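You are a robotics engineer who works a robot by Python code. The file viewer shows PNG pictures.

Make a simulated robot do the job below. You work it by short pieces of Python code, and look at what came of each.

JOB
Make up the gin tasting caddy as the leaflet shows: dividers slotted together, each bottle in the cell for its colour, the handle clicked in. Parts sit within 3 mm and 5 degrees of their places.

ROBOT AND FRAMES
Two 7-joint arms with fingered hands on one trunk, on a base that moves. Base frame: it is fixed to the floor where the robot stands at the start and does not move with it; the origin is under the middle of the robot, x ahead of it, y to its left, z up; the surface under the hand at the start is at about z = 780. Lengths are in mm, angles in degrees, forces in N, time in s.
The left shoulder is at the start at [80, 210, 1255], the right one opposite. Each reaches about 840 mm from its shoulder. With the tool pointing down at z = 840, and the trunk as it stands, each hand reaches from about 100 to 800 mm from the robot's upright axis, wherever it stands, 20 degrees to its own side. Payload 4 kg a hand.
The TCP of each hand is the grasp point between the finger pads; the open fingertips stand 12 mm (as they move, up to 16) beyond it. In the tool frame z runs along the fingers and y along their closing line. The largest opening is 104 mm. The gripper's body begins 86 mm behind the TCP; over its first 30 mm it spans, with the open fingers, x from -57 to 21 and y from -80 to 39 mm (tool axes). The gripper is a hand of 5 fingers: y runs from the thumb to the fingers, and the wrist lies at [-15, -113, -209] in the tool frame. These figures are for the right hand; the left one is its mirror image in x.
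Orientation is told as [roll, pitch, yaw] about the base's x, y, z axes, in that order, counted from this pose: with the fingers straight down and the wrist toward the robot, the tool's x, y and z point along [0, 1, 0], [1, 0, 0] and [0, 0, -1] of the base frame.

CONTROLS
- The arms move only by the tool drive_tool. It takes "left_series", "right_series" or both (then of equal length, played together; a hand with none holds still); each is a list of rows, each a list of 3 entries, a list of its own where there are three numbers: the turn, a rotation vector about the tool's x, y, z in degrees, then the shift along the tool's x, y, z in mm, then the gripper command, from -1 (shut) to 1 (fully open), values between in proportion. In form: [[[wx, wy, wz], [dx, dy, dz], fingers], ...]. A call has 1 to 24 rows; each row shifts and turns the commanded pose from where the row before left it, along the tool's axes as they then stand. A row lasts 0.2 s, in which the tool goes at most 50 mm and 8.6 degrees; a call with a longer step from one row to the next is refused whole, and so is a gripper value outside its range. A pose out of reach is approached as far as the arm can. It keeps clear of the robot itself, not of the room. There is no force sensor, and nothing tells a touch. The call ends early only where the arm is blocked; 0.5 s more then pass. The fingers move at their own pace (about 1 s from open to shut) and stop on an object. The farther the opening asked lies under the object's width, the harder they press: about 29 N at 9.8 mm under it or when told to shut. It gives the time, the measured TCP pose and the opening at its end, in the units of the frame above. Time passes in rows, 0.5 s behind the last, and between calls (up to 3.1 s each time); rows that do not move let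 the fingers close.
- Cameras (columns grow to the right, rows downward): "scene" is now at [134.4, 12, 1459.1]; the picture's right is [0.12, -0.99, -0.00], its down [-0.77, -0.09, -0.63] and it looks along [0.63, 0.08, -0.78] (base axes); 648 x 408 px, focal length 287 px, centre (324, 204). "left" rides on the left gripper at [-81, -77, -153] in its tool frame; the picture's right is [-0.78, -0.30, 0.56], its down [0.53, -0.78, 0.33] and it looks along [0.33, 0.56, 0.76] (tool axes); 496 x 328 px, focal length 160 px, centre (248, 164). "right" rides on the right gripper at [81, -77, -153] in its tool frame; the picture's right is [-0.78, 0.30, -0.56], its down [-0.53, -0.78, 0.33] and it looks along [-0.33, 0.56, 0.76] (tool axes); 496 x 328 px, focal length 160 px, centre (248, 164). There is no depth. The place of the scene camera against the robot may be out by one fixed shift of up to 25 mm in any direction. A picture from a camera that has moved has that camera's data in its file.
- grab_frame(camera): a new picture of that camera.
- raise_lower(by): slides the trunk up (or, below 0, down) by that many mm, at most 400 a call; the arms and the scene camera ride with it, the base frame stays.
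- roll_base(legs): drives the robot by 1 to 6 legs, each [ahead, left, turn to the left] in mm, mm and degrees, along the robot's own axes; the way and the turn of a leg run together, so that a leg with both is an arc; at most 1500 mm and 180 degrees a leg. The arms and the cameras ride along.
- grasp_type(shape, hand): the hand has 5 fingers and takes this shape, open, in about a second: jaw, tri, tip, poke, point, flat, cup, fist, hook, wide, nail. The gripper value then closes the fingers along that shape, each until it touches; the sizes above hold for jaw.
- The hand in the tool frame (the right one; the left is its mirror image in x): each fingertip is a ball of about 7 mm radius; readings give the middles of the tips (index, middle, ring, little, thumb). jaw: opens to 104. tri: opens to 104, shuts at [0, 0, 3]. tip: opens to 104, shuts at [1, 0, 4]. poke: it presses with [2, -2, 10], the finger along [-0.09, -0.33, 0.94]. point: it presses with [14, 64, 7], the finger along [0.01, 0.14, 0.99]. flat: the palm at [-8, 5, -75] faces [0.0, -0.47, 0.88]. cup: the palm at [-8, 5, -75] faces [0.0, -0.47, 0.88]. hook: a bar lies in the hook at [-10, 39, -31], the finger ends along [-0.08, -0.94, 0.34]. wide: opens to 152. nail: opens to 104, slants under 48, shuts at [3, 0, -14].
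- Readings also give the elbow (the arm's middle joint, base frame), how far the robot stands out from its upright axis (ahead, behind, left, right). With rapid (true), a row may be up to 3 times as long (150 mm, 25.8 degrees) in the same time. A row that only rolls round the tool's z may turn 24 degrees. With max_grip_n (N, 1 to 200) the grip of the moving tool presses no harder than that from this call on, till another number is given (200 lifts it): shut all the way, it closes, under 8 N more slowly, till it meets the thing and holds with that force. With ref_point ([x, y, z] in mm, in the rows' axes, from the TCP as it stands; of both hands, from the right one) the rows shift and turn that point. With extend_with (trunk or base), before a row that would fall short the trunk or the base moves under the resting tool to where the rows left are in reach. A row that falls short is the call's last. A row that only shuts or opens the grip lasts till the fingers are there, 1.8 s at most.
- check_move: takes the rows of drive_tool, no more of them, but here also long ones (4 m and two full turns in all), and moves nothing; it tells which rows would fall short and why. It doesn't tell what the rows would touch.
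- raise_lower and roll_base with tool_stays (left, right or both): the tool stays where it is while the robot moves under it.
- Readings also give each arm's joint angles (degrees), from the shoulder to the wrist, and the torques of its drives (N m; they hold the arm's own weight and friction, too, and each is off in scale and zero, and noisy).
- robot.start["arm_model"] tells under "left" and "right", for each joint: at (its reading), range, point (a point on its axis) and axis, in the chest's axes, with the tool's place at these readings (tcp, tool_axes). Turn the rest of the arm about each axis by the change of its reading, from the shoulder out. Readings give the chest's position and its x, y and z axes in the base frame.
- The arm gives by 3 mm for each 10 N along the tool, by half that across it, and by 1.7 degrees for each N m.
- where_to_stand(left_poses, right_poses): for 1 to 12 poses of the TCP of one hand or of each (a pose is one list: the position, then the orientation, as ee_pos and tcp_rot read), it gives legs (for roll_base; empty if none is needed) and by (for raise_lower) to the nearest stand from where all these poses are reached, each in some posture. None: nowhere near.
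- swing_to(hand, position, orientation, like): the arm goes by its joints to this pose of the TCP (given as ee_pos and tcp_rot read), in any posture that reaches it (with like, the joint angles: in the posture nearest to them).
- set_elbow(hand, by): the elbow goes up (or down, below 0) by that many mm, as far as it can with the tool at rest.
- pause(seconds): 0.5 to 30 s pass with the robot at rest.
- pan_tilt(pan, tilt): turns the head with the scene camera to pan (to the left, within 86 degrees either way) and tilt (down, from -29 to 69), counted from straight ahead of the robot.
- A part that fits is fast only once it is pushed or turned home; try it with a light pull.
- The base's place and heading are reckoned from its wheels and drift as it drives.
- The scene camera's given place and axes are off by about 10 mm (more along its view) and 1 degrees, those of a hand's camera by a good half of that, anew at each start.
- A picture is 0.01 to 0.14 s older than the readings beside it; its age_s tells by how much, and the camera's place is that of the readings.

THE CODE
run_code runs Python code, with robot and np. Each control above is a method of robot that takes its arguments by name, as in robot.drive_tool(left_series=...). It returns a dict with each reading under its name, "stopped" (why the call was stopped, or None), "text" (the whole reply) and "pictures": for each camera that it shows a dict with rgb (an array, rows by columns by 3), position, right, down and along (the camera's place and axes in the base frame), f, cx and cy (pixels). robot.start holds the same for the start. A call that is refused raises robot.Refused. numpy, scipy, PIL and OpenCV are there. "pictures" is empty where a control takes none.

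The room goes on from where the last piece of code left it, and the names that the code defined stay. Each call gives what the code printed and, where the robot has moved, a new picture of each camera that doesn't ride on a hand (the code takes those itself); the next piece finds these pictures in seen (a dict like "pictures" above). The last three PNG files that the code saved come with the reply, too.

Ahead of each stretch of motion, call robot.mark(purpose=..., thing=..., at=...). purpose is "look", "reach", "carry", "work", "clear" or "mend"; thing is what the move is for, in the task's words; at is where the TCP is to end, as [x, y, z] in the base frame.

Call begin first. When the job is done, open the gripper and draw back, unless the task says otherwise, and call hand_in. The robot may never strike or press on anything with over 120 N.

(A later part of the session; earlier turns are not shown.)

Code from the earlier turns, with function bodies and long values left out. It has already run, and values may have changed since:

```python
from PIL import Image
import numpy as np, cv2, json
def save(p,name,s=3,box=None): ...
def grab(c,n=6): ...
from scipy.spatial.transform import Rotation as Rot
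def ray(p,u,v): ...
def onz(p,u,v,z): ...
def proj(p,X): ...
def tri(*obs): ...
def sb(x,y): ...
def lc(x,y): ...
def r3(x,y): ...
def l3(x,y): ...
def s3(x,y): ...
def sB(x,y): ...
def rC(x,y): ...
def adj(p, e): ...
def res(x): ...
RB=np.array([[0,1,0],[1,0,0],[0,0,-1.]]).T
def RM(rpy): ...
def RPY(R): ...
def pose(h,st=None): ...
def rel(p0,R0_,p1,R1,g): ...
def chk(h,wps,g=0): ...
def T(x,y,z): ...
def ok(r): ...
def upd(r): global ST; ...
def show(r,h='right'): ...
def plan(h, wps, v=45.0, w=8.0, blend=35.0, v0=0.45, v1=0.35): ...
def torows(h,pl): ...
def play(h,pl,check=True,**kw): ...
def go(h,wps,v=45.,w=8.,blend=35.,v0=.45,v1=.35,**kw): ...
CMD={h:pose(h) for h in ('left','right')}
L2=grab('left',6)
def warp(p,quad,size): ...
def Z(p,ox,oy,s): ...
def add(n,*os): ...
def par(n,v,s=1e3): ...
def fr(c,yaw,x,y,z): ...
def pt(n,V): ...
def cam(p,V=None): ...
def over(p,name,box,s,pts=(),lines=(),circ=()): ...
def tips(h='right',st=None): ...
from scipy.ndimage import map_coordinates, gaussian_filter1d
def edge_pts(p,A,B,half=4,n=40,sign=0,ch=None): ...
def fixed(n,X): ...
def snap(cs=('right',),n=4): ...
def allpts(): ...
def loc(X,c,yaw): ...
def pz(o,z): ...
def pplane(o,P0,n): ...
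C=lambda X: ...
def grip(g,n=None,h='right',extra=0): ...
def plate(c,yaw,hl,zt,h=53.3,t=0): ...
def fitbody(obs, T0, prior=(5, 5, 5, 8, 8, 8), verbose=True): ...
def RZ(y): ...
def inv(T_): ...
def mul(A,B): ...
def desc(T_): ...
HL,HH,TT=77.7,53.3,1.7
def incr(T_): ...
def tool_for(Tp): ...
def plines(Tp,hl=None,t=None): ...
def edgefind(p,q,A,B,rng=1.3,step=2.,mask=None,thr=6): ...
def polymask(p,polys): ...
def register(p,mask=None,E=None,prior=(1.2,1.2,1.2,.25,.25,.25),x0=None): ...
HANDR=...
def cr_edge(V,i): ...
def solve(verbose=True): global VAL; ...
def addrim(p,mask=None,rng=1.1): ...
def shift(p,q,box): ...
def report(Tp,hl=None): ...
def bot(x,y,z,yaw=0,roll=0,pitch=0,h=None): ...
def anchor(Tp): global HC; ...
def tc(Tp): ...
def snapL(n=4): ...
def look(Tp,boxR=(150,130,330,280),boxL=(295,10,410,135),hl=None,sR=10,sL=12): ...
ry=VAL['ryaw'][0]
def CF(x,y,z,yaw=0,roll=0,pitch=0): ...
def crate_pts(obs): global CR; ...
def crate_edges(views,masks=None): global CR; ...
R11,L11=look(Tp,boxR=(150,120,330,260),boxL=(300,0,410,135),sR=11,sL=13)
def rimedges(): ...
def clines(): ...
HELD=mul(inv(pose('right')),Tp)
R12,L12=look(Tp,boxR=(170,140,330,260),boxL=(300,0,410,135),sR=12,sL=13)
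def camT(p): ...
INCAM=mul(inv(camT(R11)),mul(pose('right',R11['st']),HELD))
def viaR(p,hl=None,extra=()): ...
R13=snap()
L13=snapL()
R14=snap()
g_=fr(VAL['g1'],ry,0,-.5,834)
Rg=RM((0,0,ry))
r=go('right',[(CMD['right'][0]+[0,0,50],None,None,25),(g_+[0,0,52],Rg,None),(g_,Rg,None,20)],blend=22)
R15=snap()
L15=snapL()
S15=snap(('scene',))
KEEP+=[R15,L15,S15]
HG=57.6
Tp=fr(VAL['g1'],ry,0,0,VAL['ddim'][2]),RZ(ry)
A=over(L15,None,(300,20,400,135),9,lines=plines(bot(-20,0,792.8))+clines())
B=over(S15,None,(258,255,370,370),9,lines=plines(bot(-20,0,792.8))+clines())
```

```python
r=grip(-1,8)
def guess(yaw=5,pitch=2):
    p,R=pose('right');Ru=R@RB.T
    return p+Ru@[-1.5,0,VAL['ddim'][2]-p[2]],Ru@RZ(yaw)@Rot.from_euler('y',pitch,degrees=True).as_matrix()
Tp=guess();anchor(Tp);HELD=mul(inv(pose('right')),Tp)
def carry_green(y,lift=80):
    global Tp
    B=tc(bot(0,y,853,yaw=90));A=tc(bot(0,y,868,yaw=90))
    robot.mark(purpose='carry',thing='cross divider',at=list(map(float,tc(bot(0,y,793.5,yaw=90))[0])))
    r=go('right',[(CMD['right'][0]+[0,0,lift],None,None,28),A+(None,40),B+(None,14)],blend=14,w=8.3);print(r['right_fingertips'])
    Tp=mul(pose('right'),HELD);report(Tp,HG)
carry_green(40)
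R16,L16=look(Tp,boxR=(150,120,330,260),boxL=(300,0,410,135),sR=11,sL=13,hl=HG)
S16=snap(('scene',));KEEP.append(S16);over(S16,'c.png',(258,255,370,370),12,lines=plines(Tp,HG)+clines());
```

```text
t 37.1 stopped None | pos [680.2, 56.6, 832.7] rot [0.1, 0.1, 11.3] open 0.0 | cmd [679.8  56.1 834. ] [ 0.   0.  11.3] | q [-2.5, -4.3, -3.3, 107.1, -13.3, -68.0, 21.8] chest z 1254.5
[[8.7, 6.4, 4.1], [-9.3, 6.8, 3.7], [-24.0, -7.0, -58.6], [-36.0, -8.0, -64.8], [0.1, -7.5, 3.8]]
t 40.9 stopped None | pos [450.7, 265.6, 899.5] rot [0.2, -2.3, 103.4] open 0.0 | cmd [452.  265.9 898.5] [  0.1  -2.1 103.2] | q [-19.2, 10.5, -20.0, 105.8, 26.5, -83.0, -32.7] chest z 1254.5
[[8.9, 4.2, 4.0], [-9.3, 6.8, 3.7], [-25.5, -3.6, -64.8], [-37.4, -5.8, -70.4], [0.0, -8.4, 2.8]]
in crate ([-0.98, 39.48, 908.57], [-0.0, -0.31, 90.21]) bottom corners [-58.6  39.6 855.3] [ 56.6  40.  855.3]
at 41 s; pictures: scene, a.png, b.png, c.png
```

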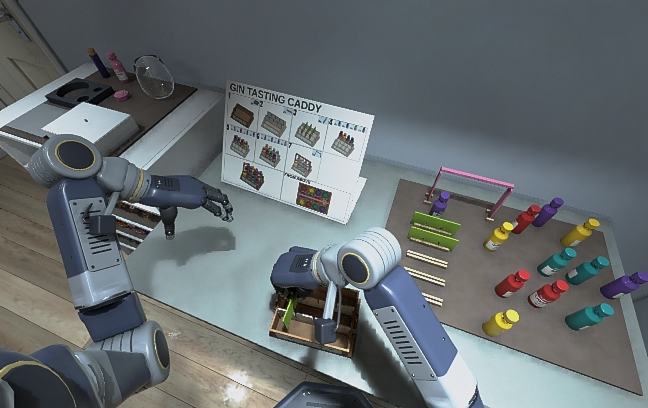

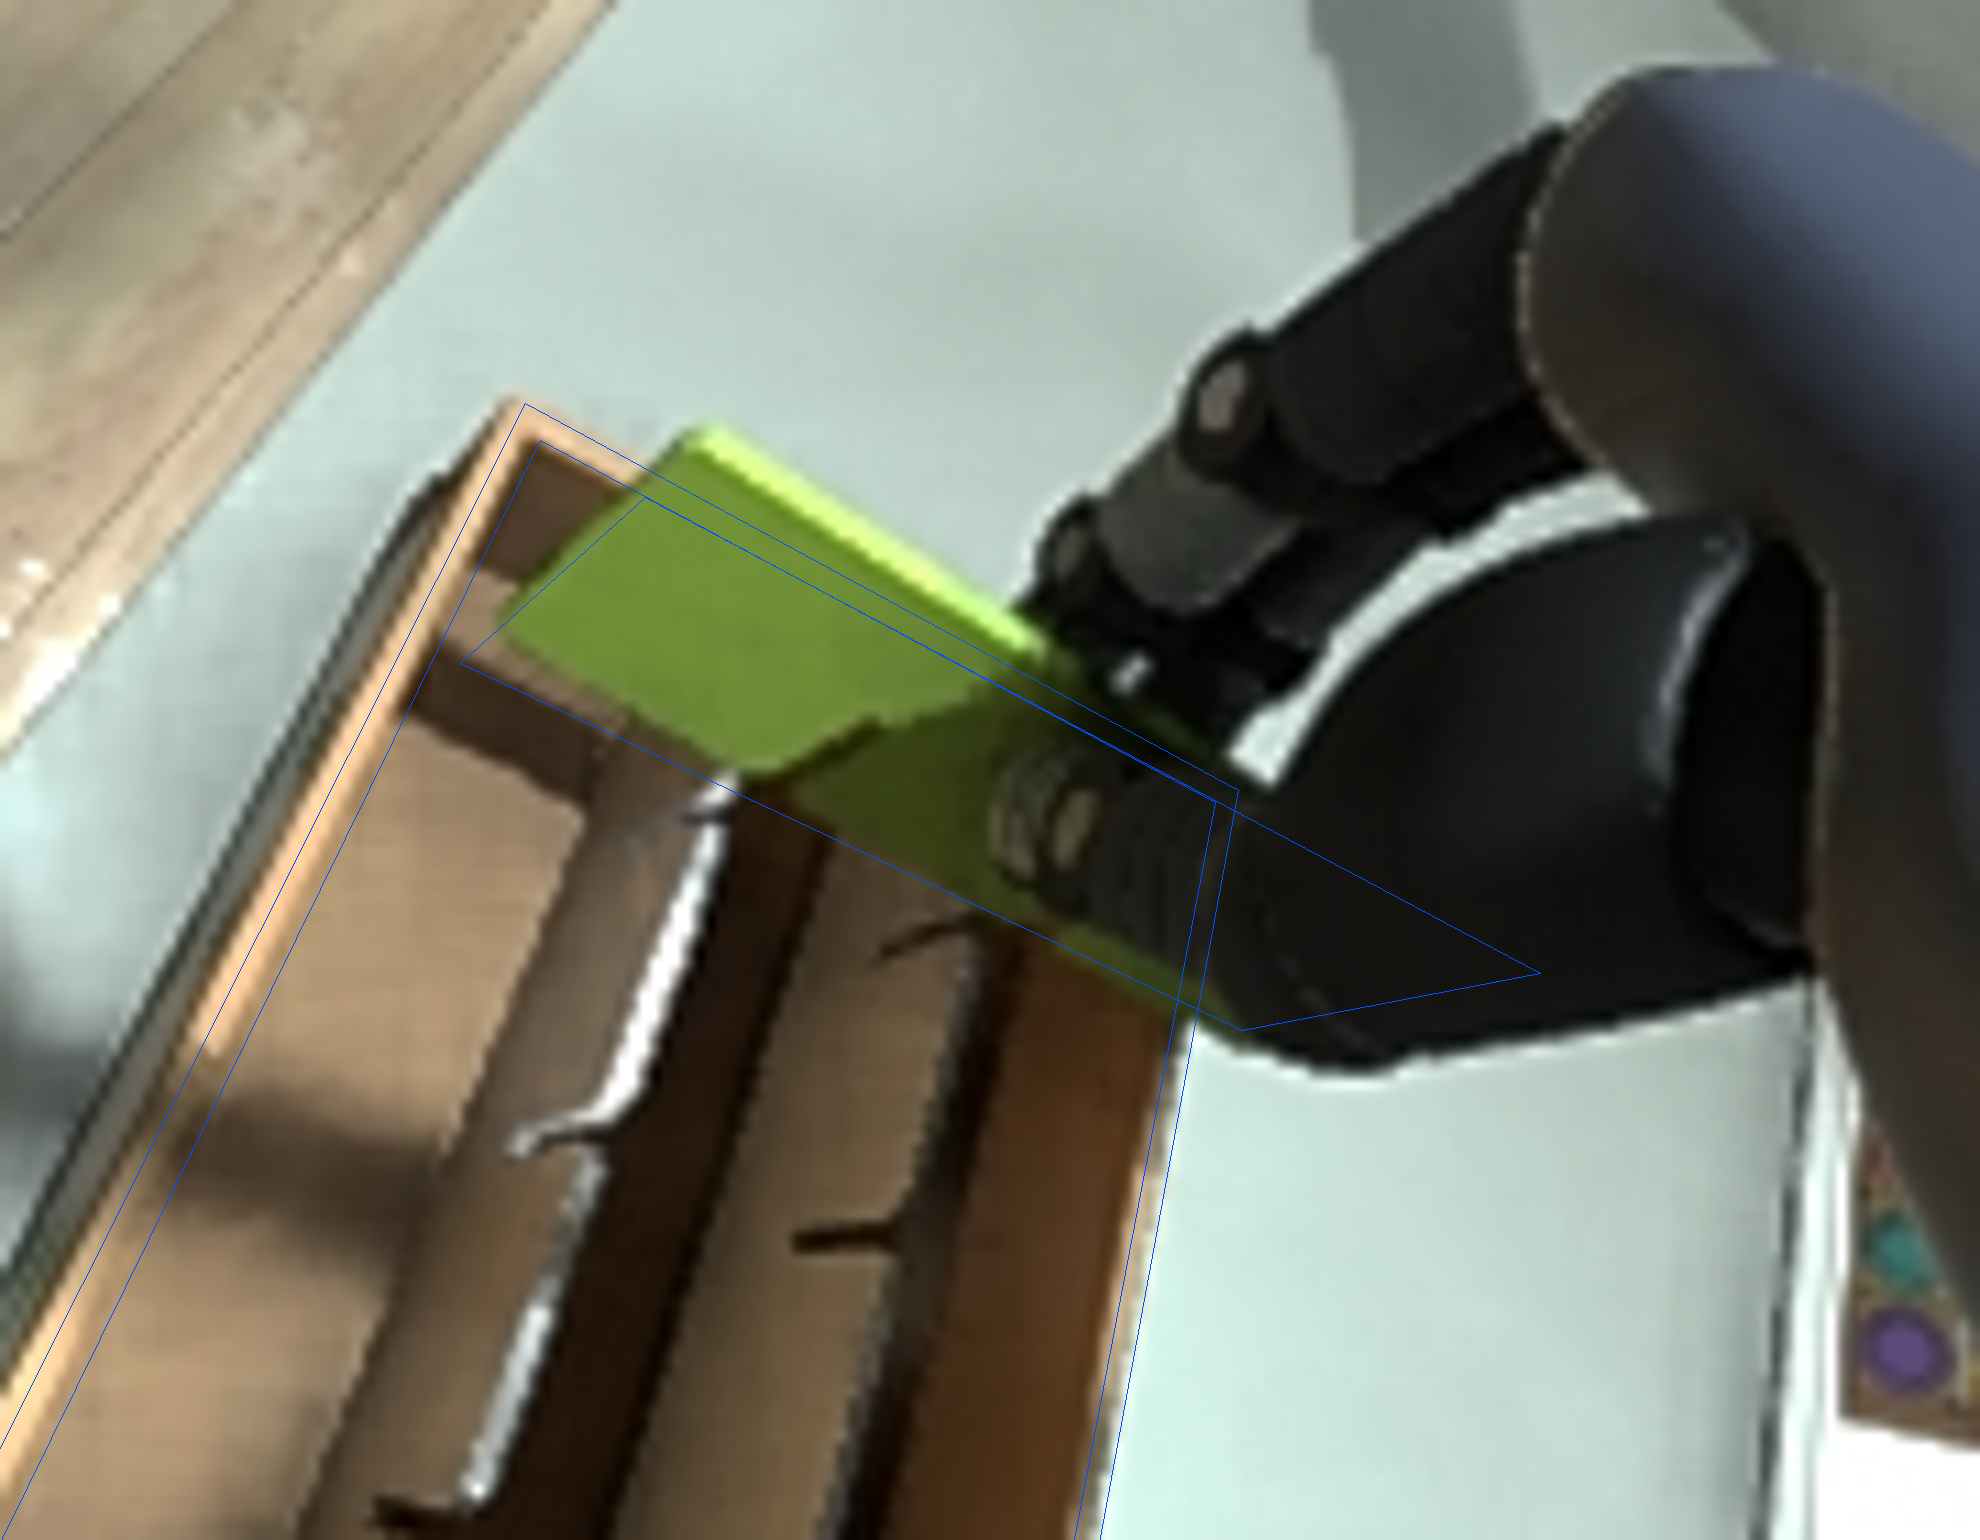

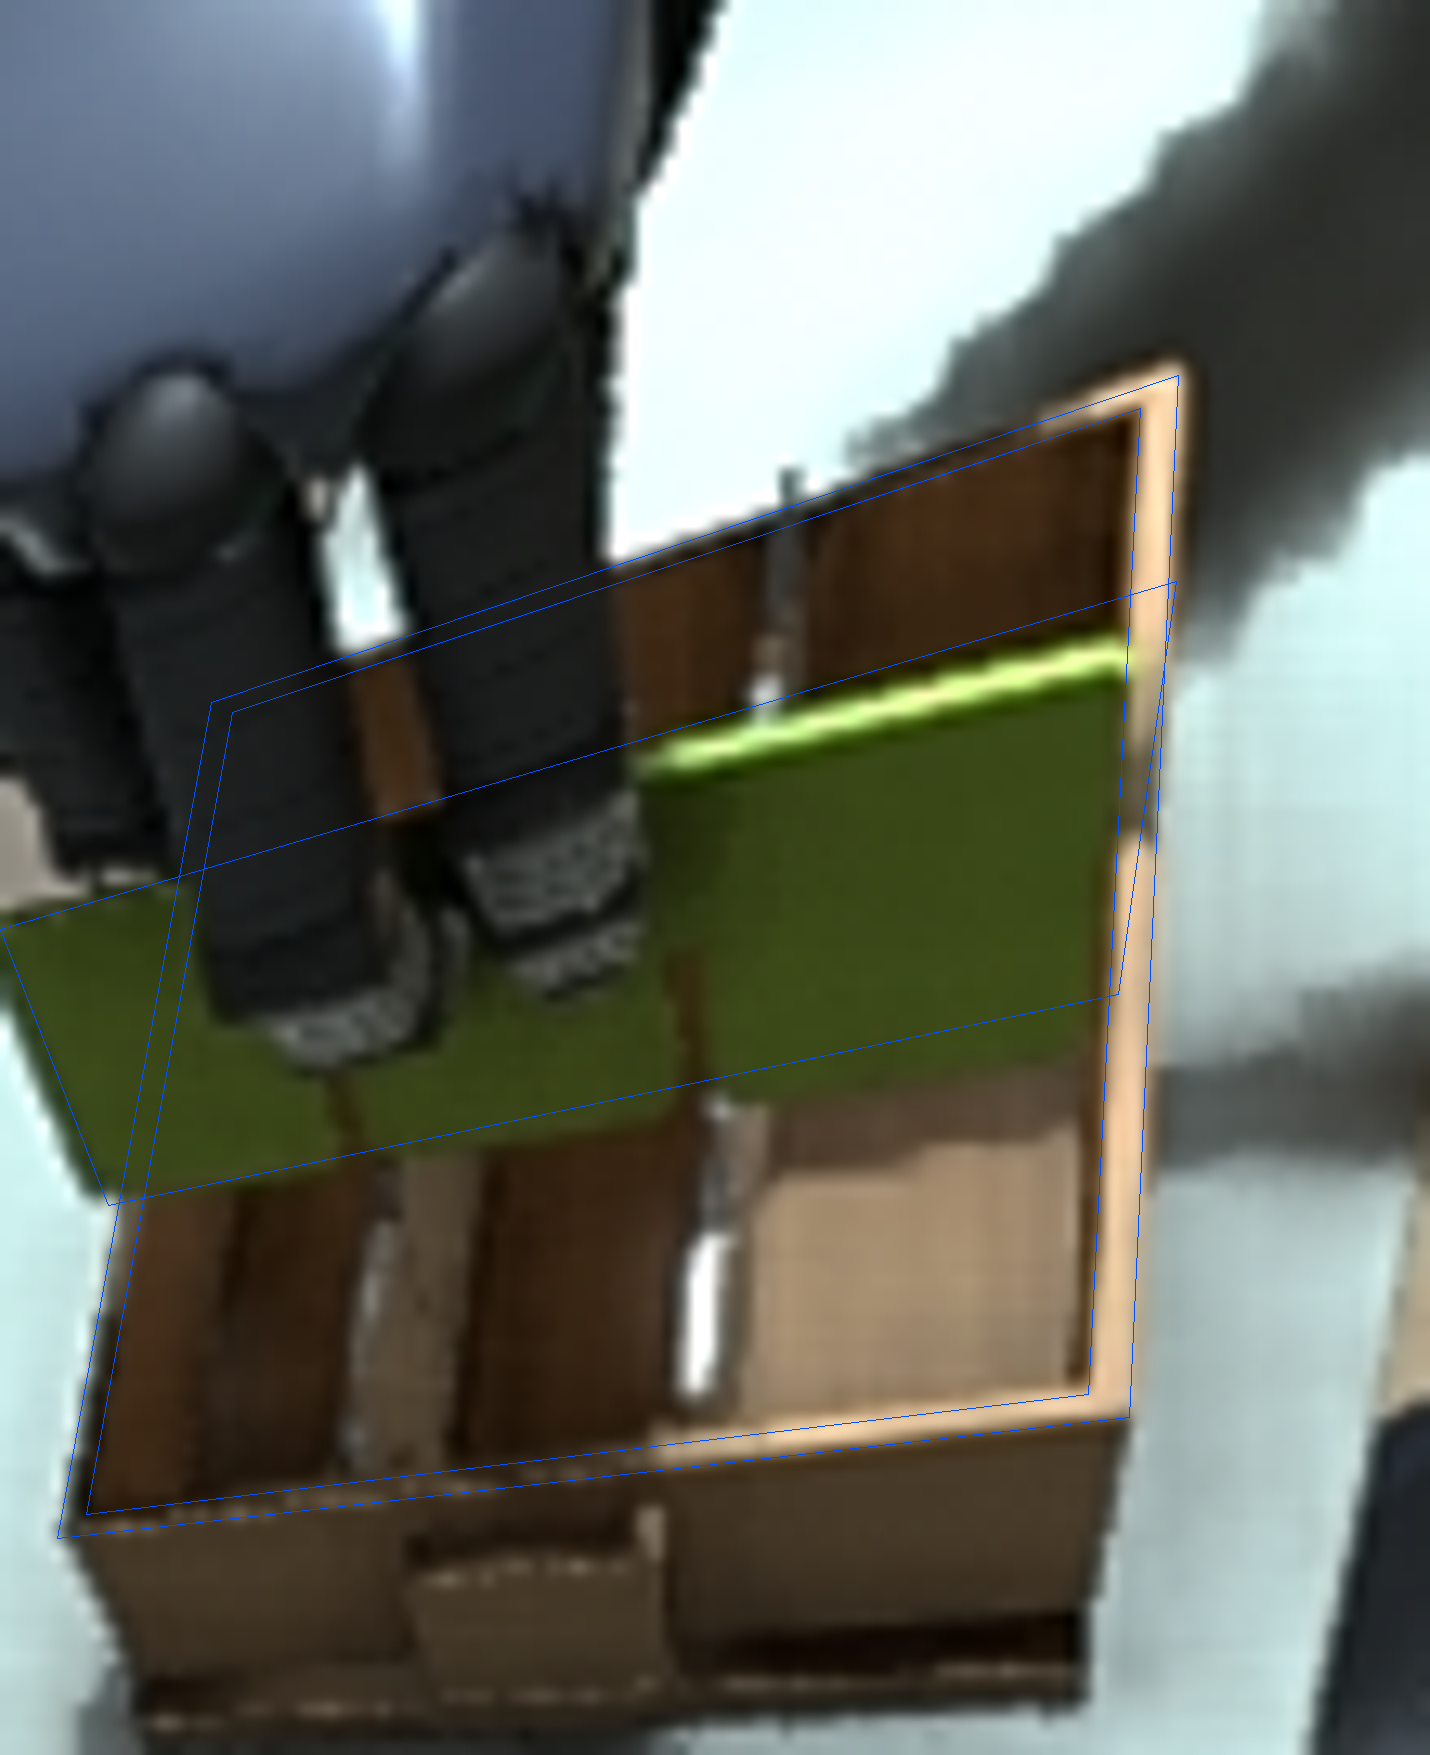

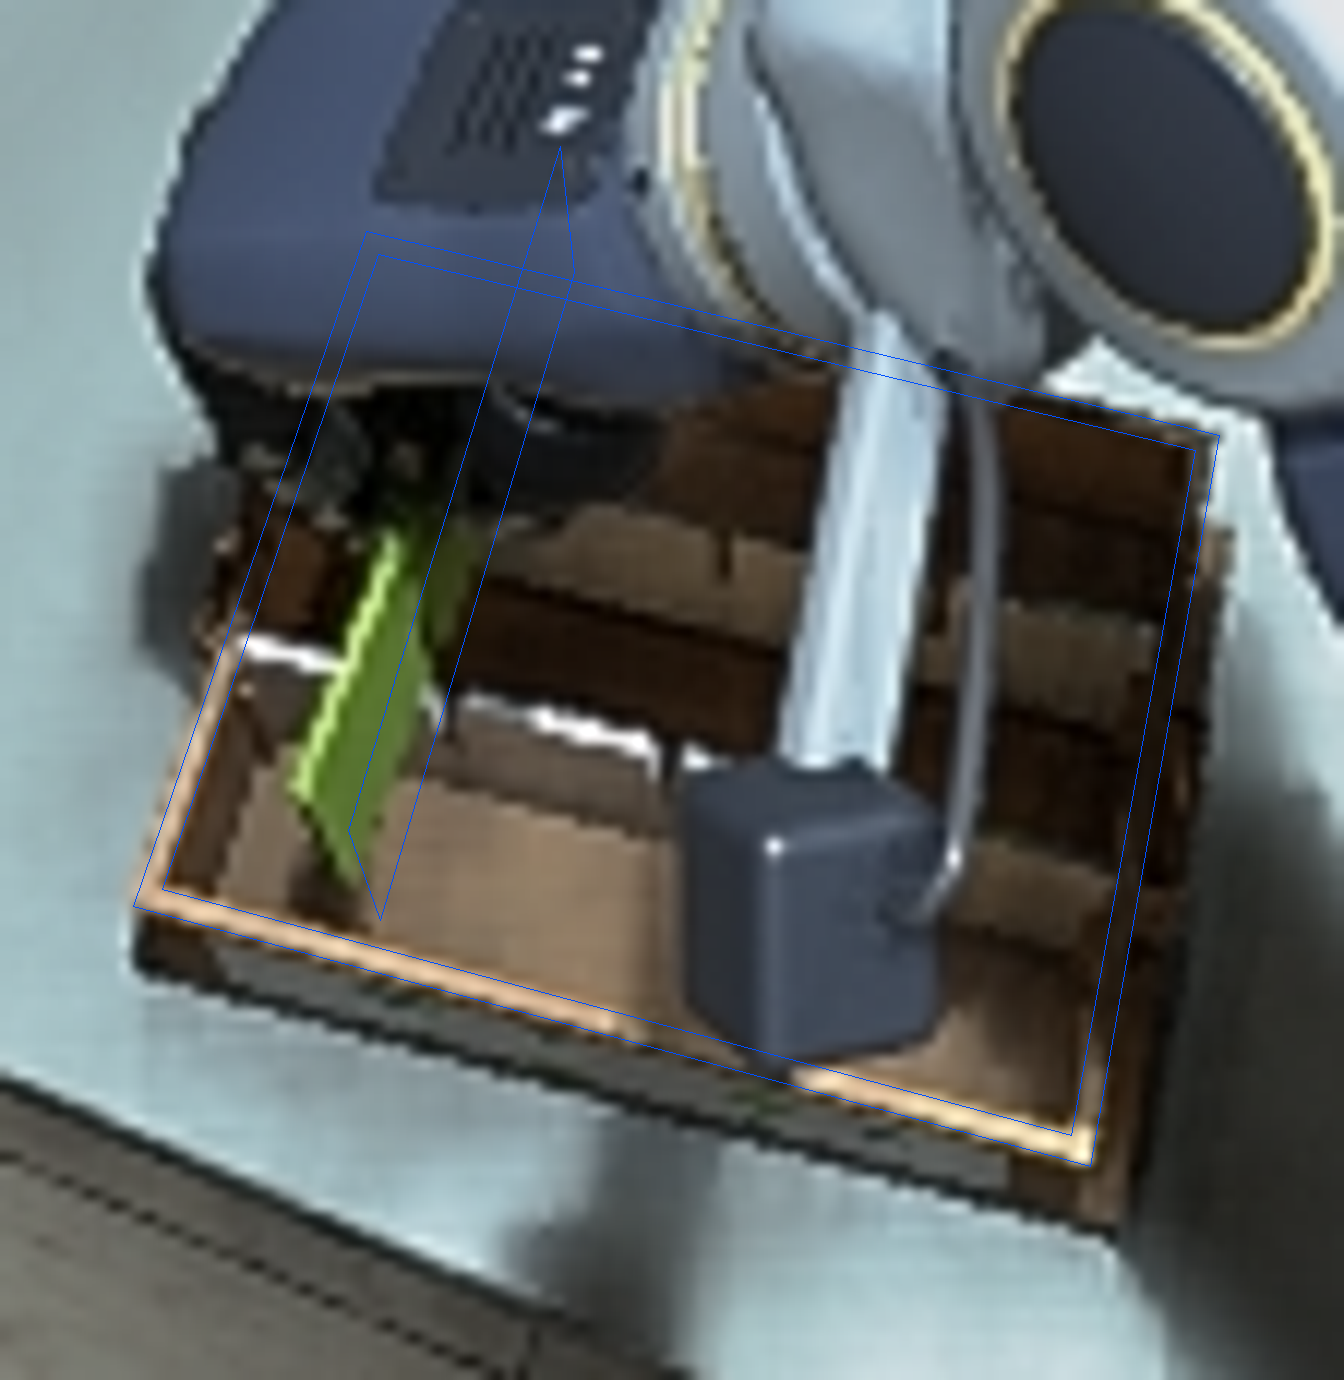

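```python
def initshift(p,mask,x0=None,E=None,span=2.4):
    E=E or rimedges();k='n%d'%id(p);x=np.zeros(6) if x0 is None else np.array(x0,float);VAL[k]=x;q=cam(p)
    img=cv2.GaussianBlur(p['rgb'].astype(np.float32),(0,0),.5);gx=cv2.Sobel(img,cv2.CV_32F,1,0,ksize=1);gy=cv2.Sobel(img,cv2.CV_32F,0,1,ksize=1)
    U=[];N=[]
    for A,B in E:
        a,b=proj(q,[A,B]);n=int(np.linalg.norm(b-a));t=(b-a)/np.linalg.norm(b-a)
        for s_ in np.linspace(0,1,min(n,400)):
            c=a+(b-a)*s_
            if 4<c[0]<img.shape[1]-4 and 4<c[1]<img.shape[0]-4 and not(mask is not None and mask[int(c[1]),int(c[0])]): U.append(c);N.append([-t[1],t[0]])
    U=np.array(U);N=np.array(N);best=(-1,0,0)
    for du in np.arange(-span,span+.01,.3):
        for dv in np.arange(-span,span+.01,.3):
            xy=[U[:,1]+dv-.5,U[:,0]+du-.5]
            g=np.sqrt(sum((map_coordinates(gx[...,c],xy,order=1)*N[:,0]+map_coordinates(gy[...,c],xy,order=1)*N[:,1])**2 for c in range(3)))
            s_=np.sqrt(g).sum()
            if s_>best[0]: best=(s_,du,dv)
    d=np.mean([(np.array(e).mean(0)-q['position'])@q['along'] for e in E]);x[:2]-=np.array(best[1:])*d/p['f'];return x
def reg(p,polys,x0=None,E=None,prior=(1.5,1.5,1.5,.2,.2,.2)):
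    m=polymask(p,polys);register(p,m,E=E,x0=initshift(p,m,x0,E),prior=prior)
za=Z(R16,150,120,11);zb=Z(L16,300,0,13);zc=Z(S16,258,255,12)
PL=lambda z,us:[z(*u)[1:] for u in us]
reg(R16,[HANDR,PL(za,[(700,425),(497,625),(1230,1045),(1540,940)])])
reg(L16,[PL(zb,[(0,0),(700,0),(620,740),(1130,650),(1090,1055),(88,1197),(0,985)])],x0=VAL['n%d'%id(L2)])
reg(S16,[PL(zc,[(150,0),(1344,0),(1344,400),(700,400),(400,560),(200,450)]),PL(zc,[(860,320),(1000,400),(940,1060),(690,1060)])])
def gm(hl): return dict(TOP=((0,hl,0),(0,-hl,0)),BN=((-TT,hl,-HH),(-TT,-hl,-HH)),BF=((TT,hl,-HH),(TT,-hl,-HH)),EF=((TT,-hl,0),(TT,-hl,-HH)),EN=((TT,hl,0),(TT,hl,-HH)),SF=((TT,-20,-27),(TT,-20,-HH)),SN=((TT,20,-27),(TT,20,-HH)))
G=gm(HG)
ob=[(za(700,432),(0,HG,0)),(za(497,625),(-TT,HG,-HH)),(za(875,725),(-TT,20,-27),.9),(za(1020,643),G['TOP']),(za(650,718),G['BN']),(za(900,865),G['BN']),(za(1230,1040),G['BN']),
(zb(1130,657),(0,HG,0)),(zb(680,757),G['TOP']),(zb(1090,1055),(TT,HG,-HH),.6),(zb(780,1105),G['BF']),(zb(560,1130),G['BF']),(zb(200,1187),G['BF']),(zb(88,1197),(TT,-HG,-HH)),(zb(0,985),G['EF']),(zb(690,1030),G['SN']),(zb(345,1120),G['SF']),
(zc(297,795),(0,HG,0)),(zc(395,540),G['TOP']),(zc(355,890),(-TT,HG,-HH),.6),(zc(420,710),G['BN'])]
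Tp=fitbody(ob,Tp,prior=(8,8,8,8,8,8));report(Tp,HG)
def hold(Tp,p):
    global HELD,INCAM
    HELD=mul(inv(pose('right')),Tp);INCAM=mul(inv(camT(p)),Tp);anchor(Tp);print('in tool',desc(mul((np.zeros(3),RB),HELD)))
hold(Tp,R16)
def wl(): return [np.array([CF(x,y,846.8)[0] for y in(-HL,HL)]) for x in(-20,20)]+[np.array([CF(x,y,z)[0] for z in(846.8,820)]) for x in(-21.7,18.3) for y in(-40,0,40)]
over(R16,'a.png',(150,145,300,275),13,lines=plines(Tp,HG)+clines()+wl());
```

```text
reg [0.43, 0.43, 2.06, -0.17, 0.15, -0.03] [(33, 0.1), (49, 0.11), (72, -0.01), (5, 0.23), (51, -0.08), (55, -0.09), (78, -0.01), (6, -0.32)]
reg [-0.07, 0.48, -0.38, -0.06, -0.06, 0.05] [(6, 0.2), (20, -0.01), (29, 0.09), (11, 0.06), (20, -0.05), (34, 0.09), (36, -0.11)]
reg [0.11, 0.24, 0.25, -0.03, 0.03, -0.01] [(1, 0.01), (18, 0.21), (28, -0.05), (15, -0.01), (22, -0.14), (34, 0.05), (7, -0.01)]
res [-1.1 -0.7 -1.   0.3  0.4  0.1  1.   0.3  1.1 -1.6 -0.  -0.7  0.3 -1.7  0.5 -0.7  0.6 -0.3 -0.3  0.9 -0.6 -0.1  0.1  0.5 -0.5 -1.1 -0.5 -0.2 -0.1] 
sd [0.31, 0.21, 0.27, 0.29, 0.39, 0.27]
in crate ([2.11, 41.69, 908.88], [-0.27, 1.01, 85.63]) bottom corners [-55.1  45.1 855.3] [ 59.7  36.4 855.9]
in tool ([0.97, -2.89, 9.36], [-0.45, 3.31, 0.42])
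at 41 s; pictures: a.png
```

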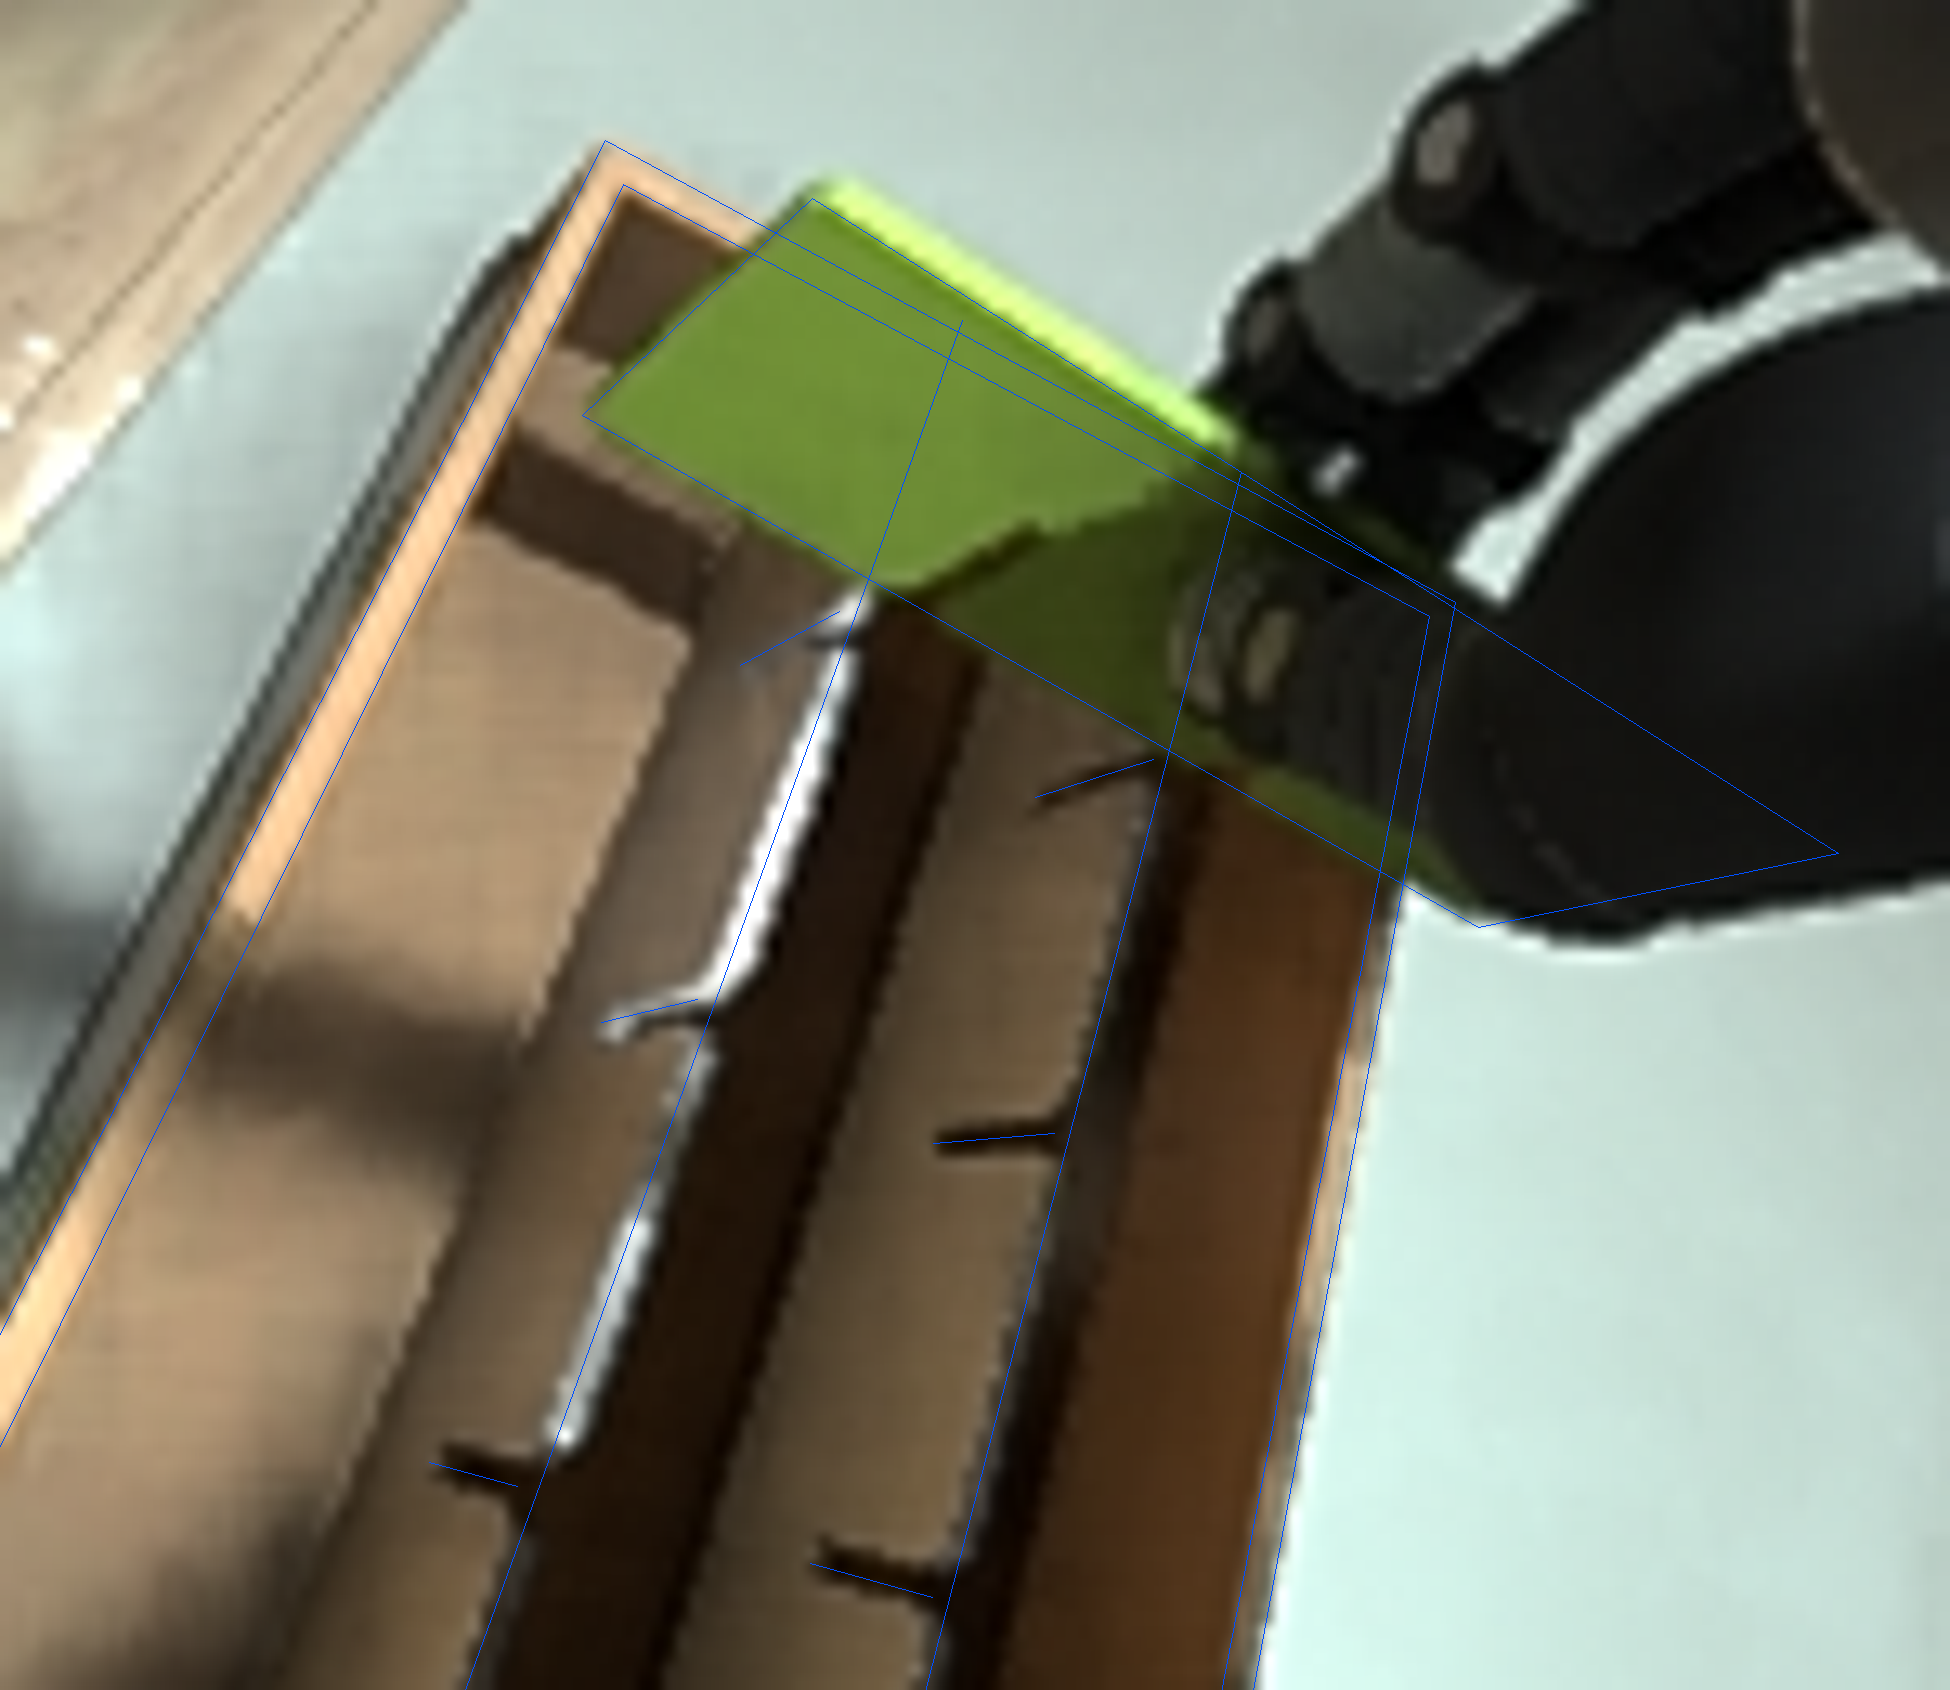

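```python
def nomT(p):
    k='n%d'%id(p);x=VAL.get(k);VAL[k]=np.zeros(6);T_=camT(p);VAL[k]=x;return T_
print('in tool by camera',desc(mul((np.zeros(3),RB),mul(inv(pose('right',R16['st'])),mul(nomT(R16),INCAM)))))
def viaR(p,hl=None,extra=()):
    VAL['n%d'%id(p)]=np.zeros(6);Tp=mul(camT(p),INCAM);reg(p,[HANDR,proj(cam(p),plines(Tp,hl)[0])]+list(extra));Tp=mul(camT(p),INCAM);report(Tp,hl);return Tp
yg=39.4
robot.mark(purpose='work',thing='cross divider',at=list(map(float,tc(bot(0,yg,793.5,yaw=90))[0])))
r=go('right',[tc(bot(0.2,yg,849.5,yaw=90))+(None,5),tc(bot(0.2,yg,839.5,yaw=90))+(None,5)],blend=1,w=3.5);print(r['right_fingertips'])
R17=snap();L17=snapL();KEEP+=[R17,L17];Tp=viaR(R17,HG)
over(R17,'a.png',(150,145,300,275),13,lines=plines(Tp,HG)+clines()+wl());over(L17,'b.png',(295,20,410,135),13,lines=plines(Tp,HG,-TT)+clines());
```

```text
in tool by camera ([0.37, -1.02, 10.66], [-0.27, 3.25, 0.56])
t 42.3 stopped None | pos [451.6, 263.9, 884.3] rot [0.3, -3.3, 107.5] open 0.0 | cmd [450.9 263.2 882.4] [  0.4  -3.1 107.5] | q [-17.8, 9.1, -19.5, 103.6, 29.8, -81.4, -39.7] chest z 1254.5
[[8.9, 4.2, 4.0], [-9.3, 6.8, 3.7], [-25.5, -3.6, -64.8], [-37.4, -5.8, -70.4], [0.0, -8.4, 2.8]]
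reg [0.3, 0.56, 1.24, -0.29, 0.35, -0.1] [(31, -0.13), (50, 0.1), (78, -0.01), (4, 0.44), (54, 0.06), (61, -0.09), (82, -0.0), (21, -0.16)]
in crate ([1.39, 38.91, 893.73], [-0.47, 0.01, 89.6]) bottom corners [-55.8  39.3 840. ] [ 59.4  38.5 840.9]
at 42 s; pictures: scene, a.png, b.png
```

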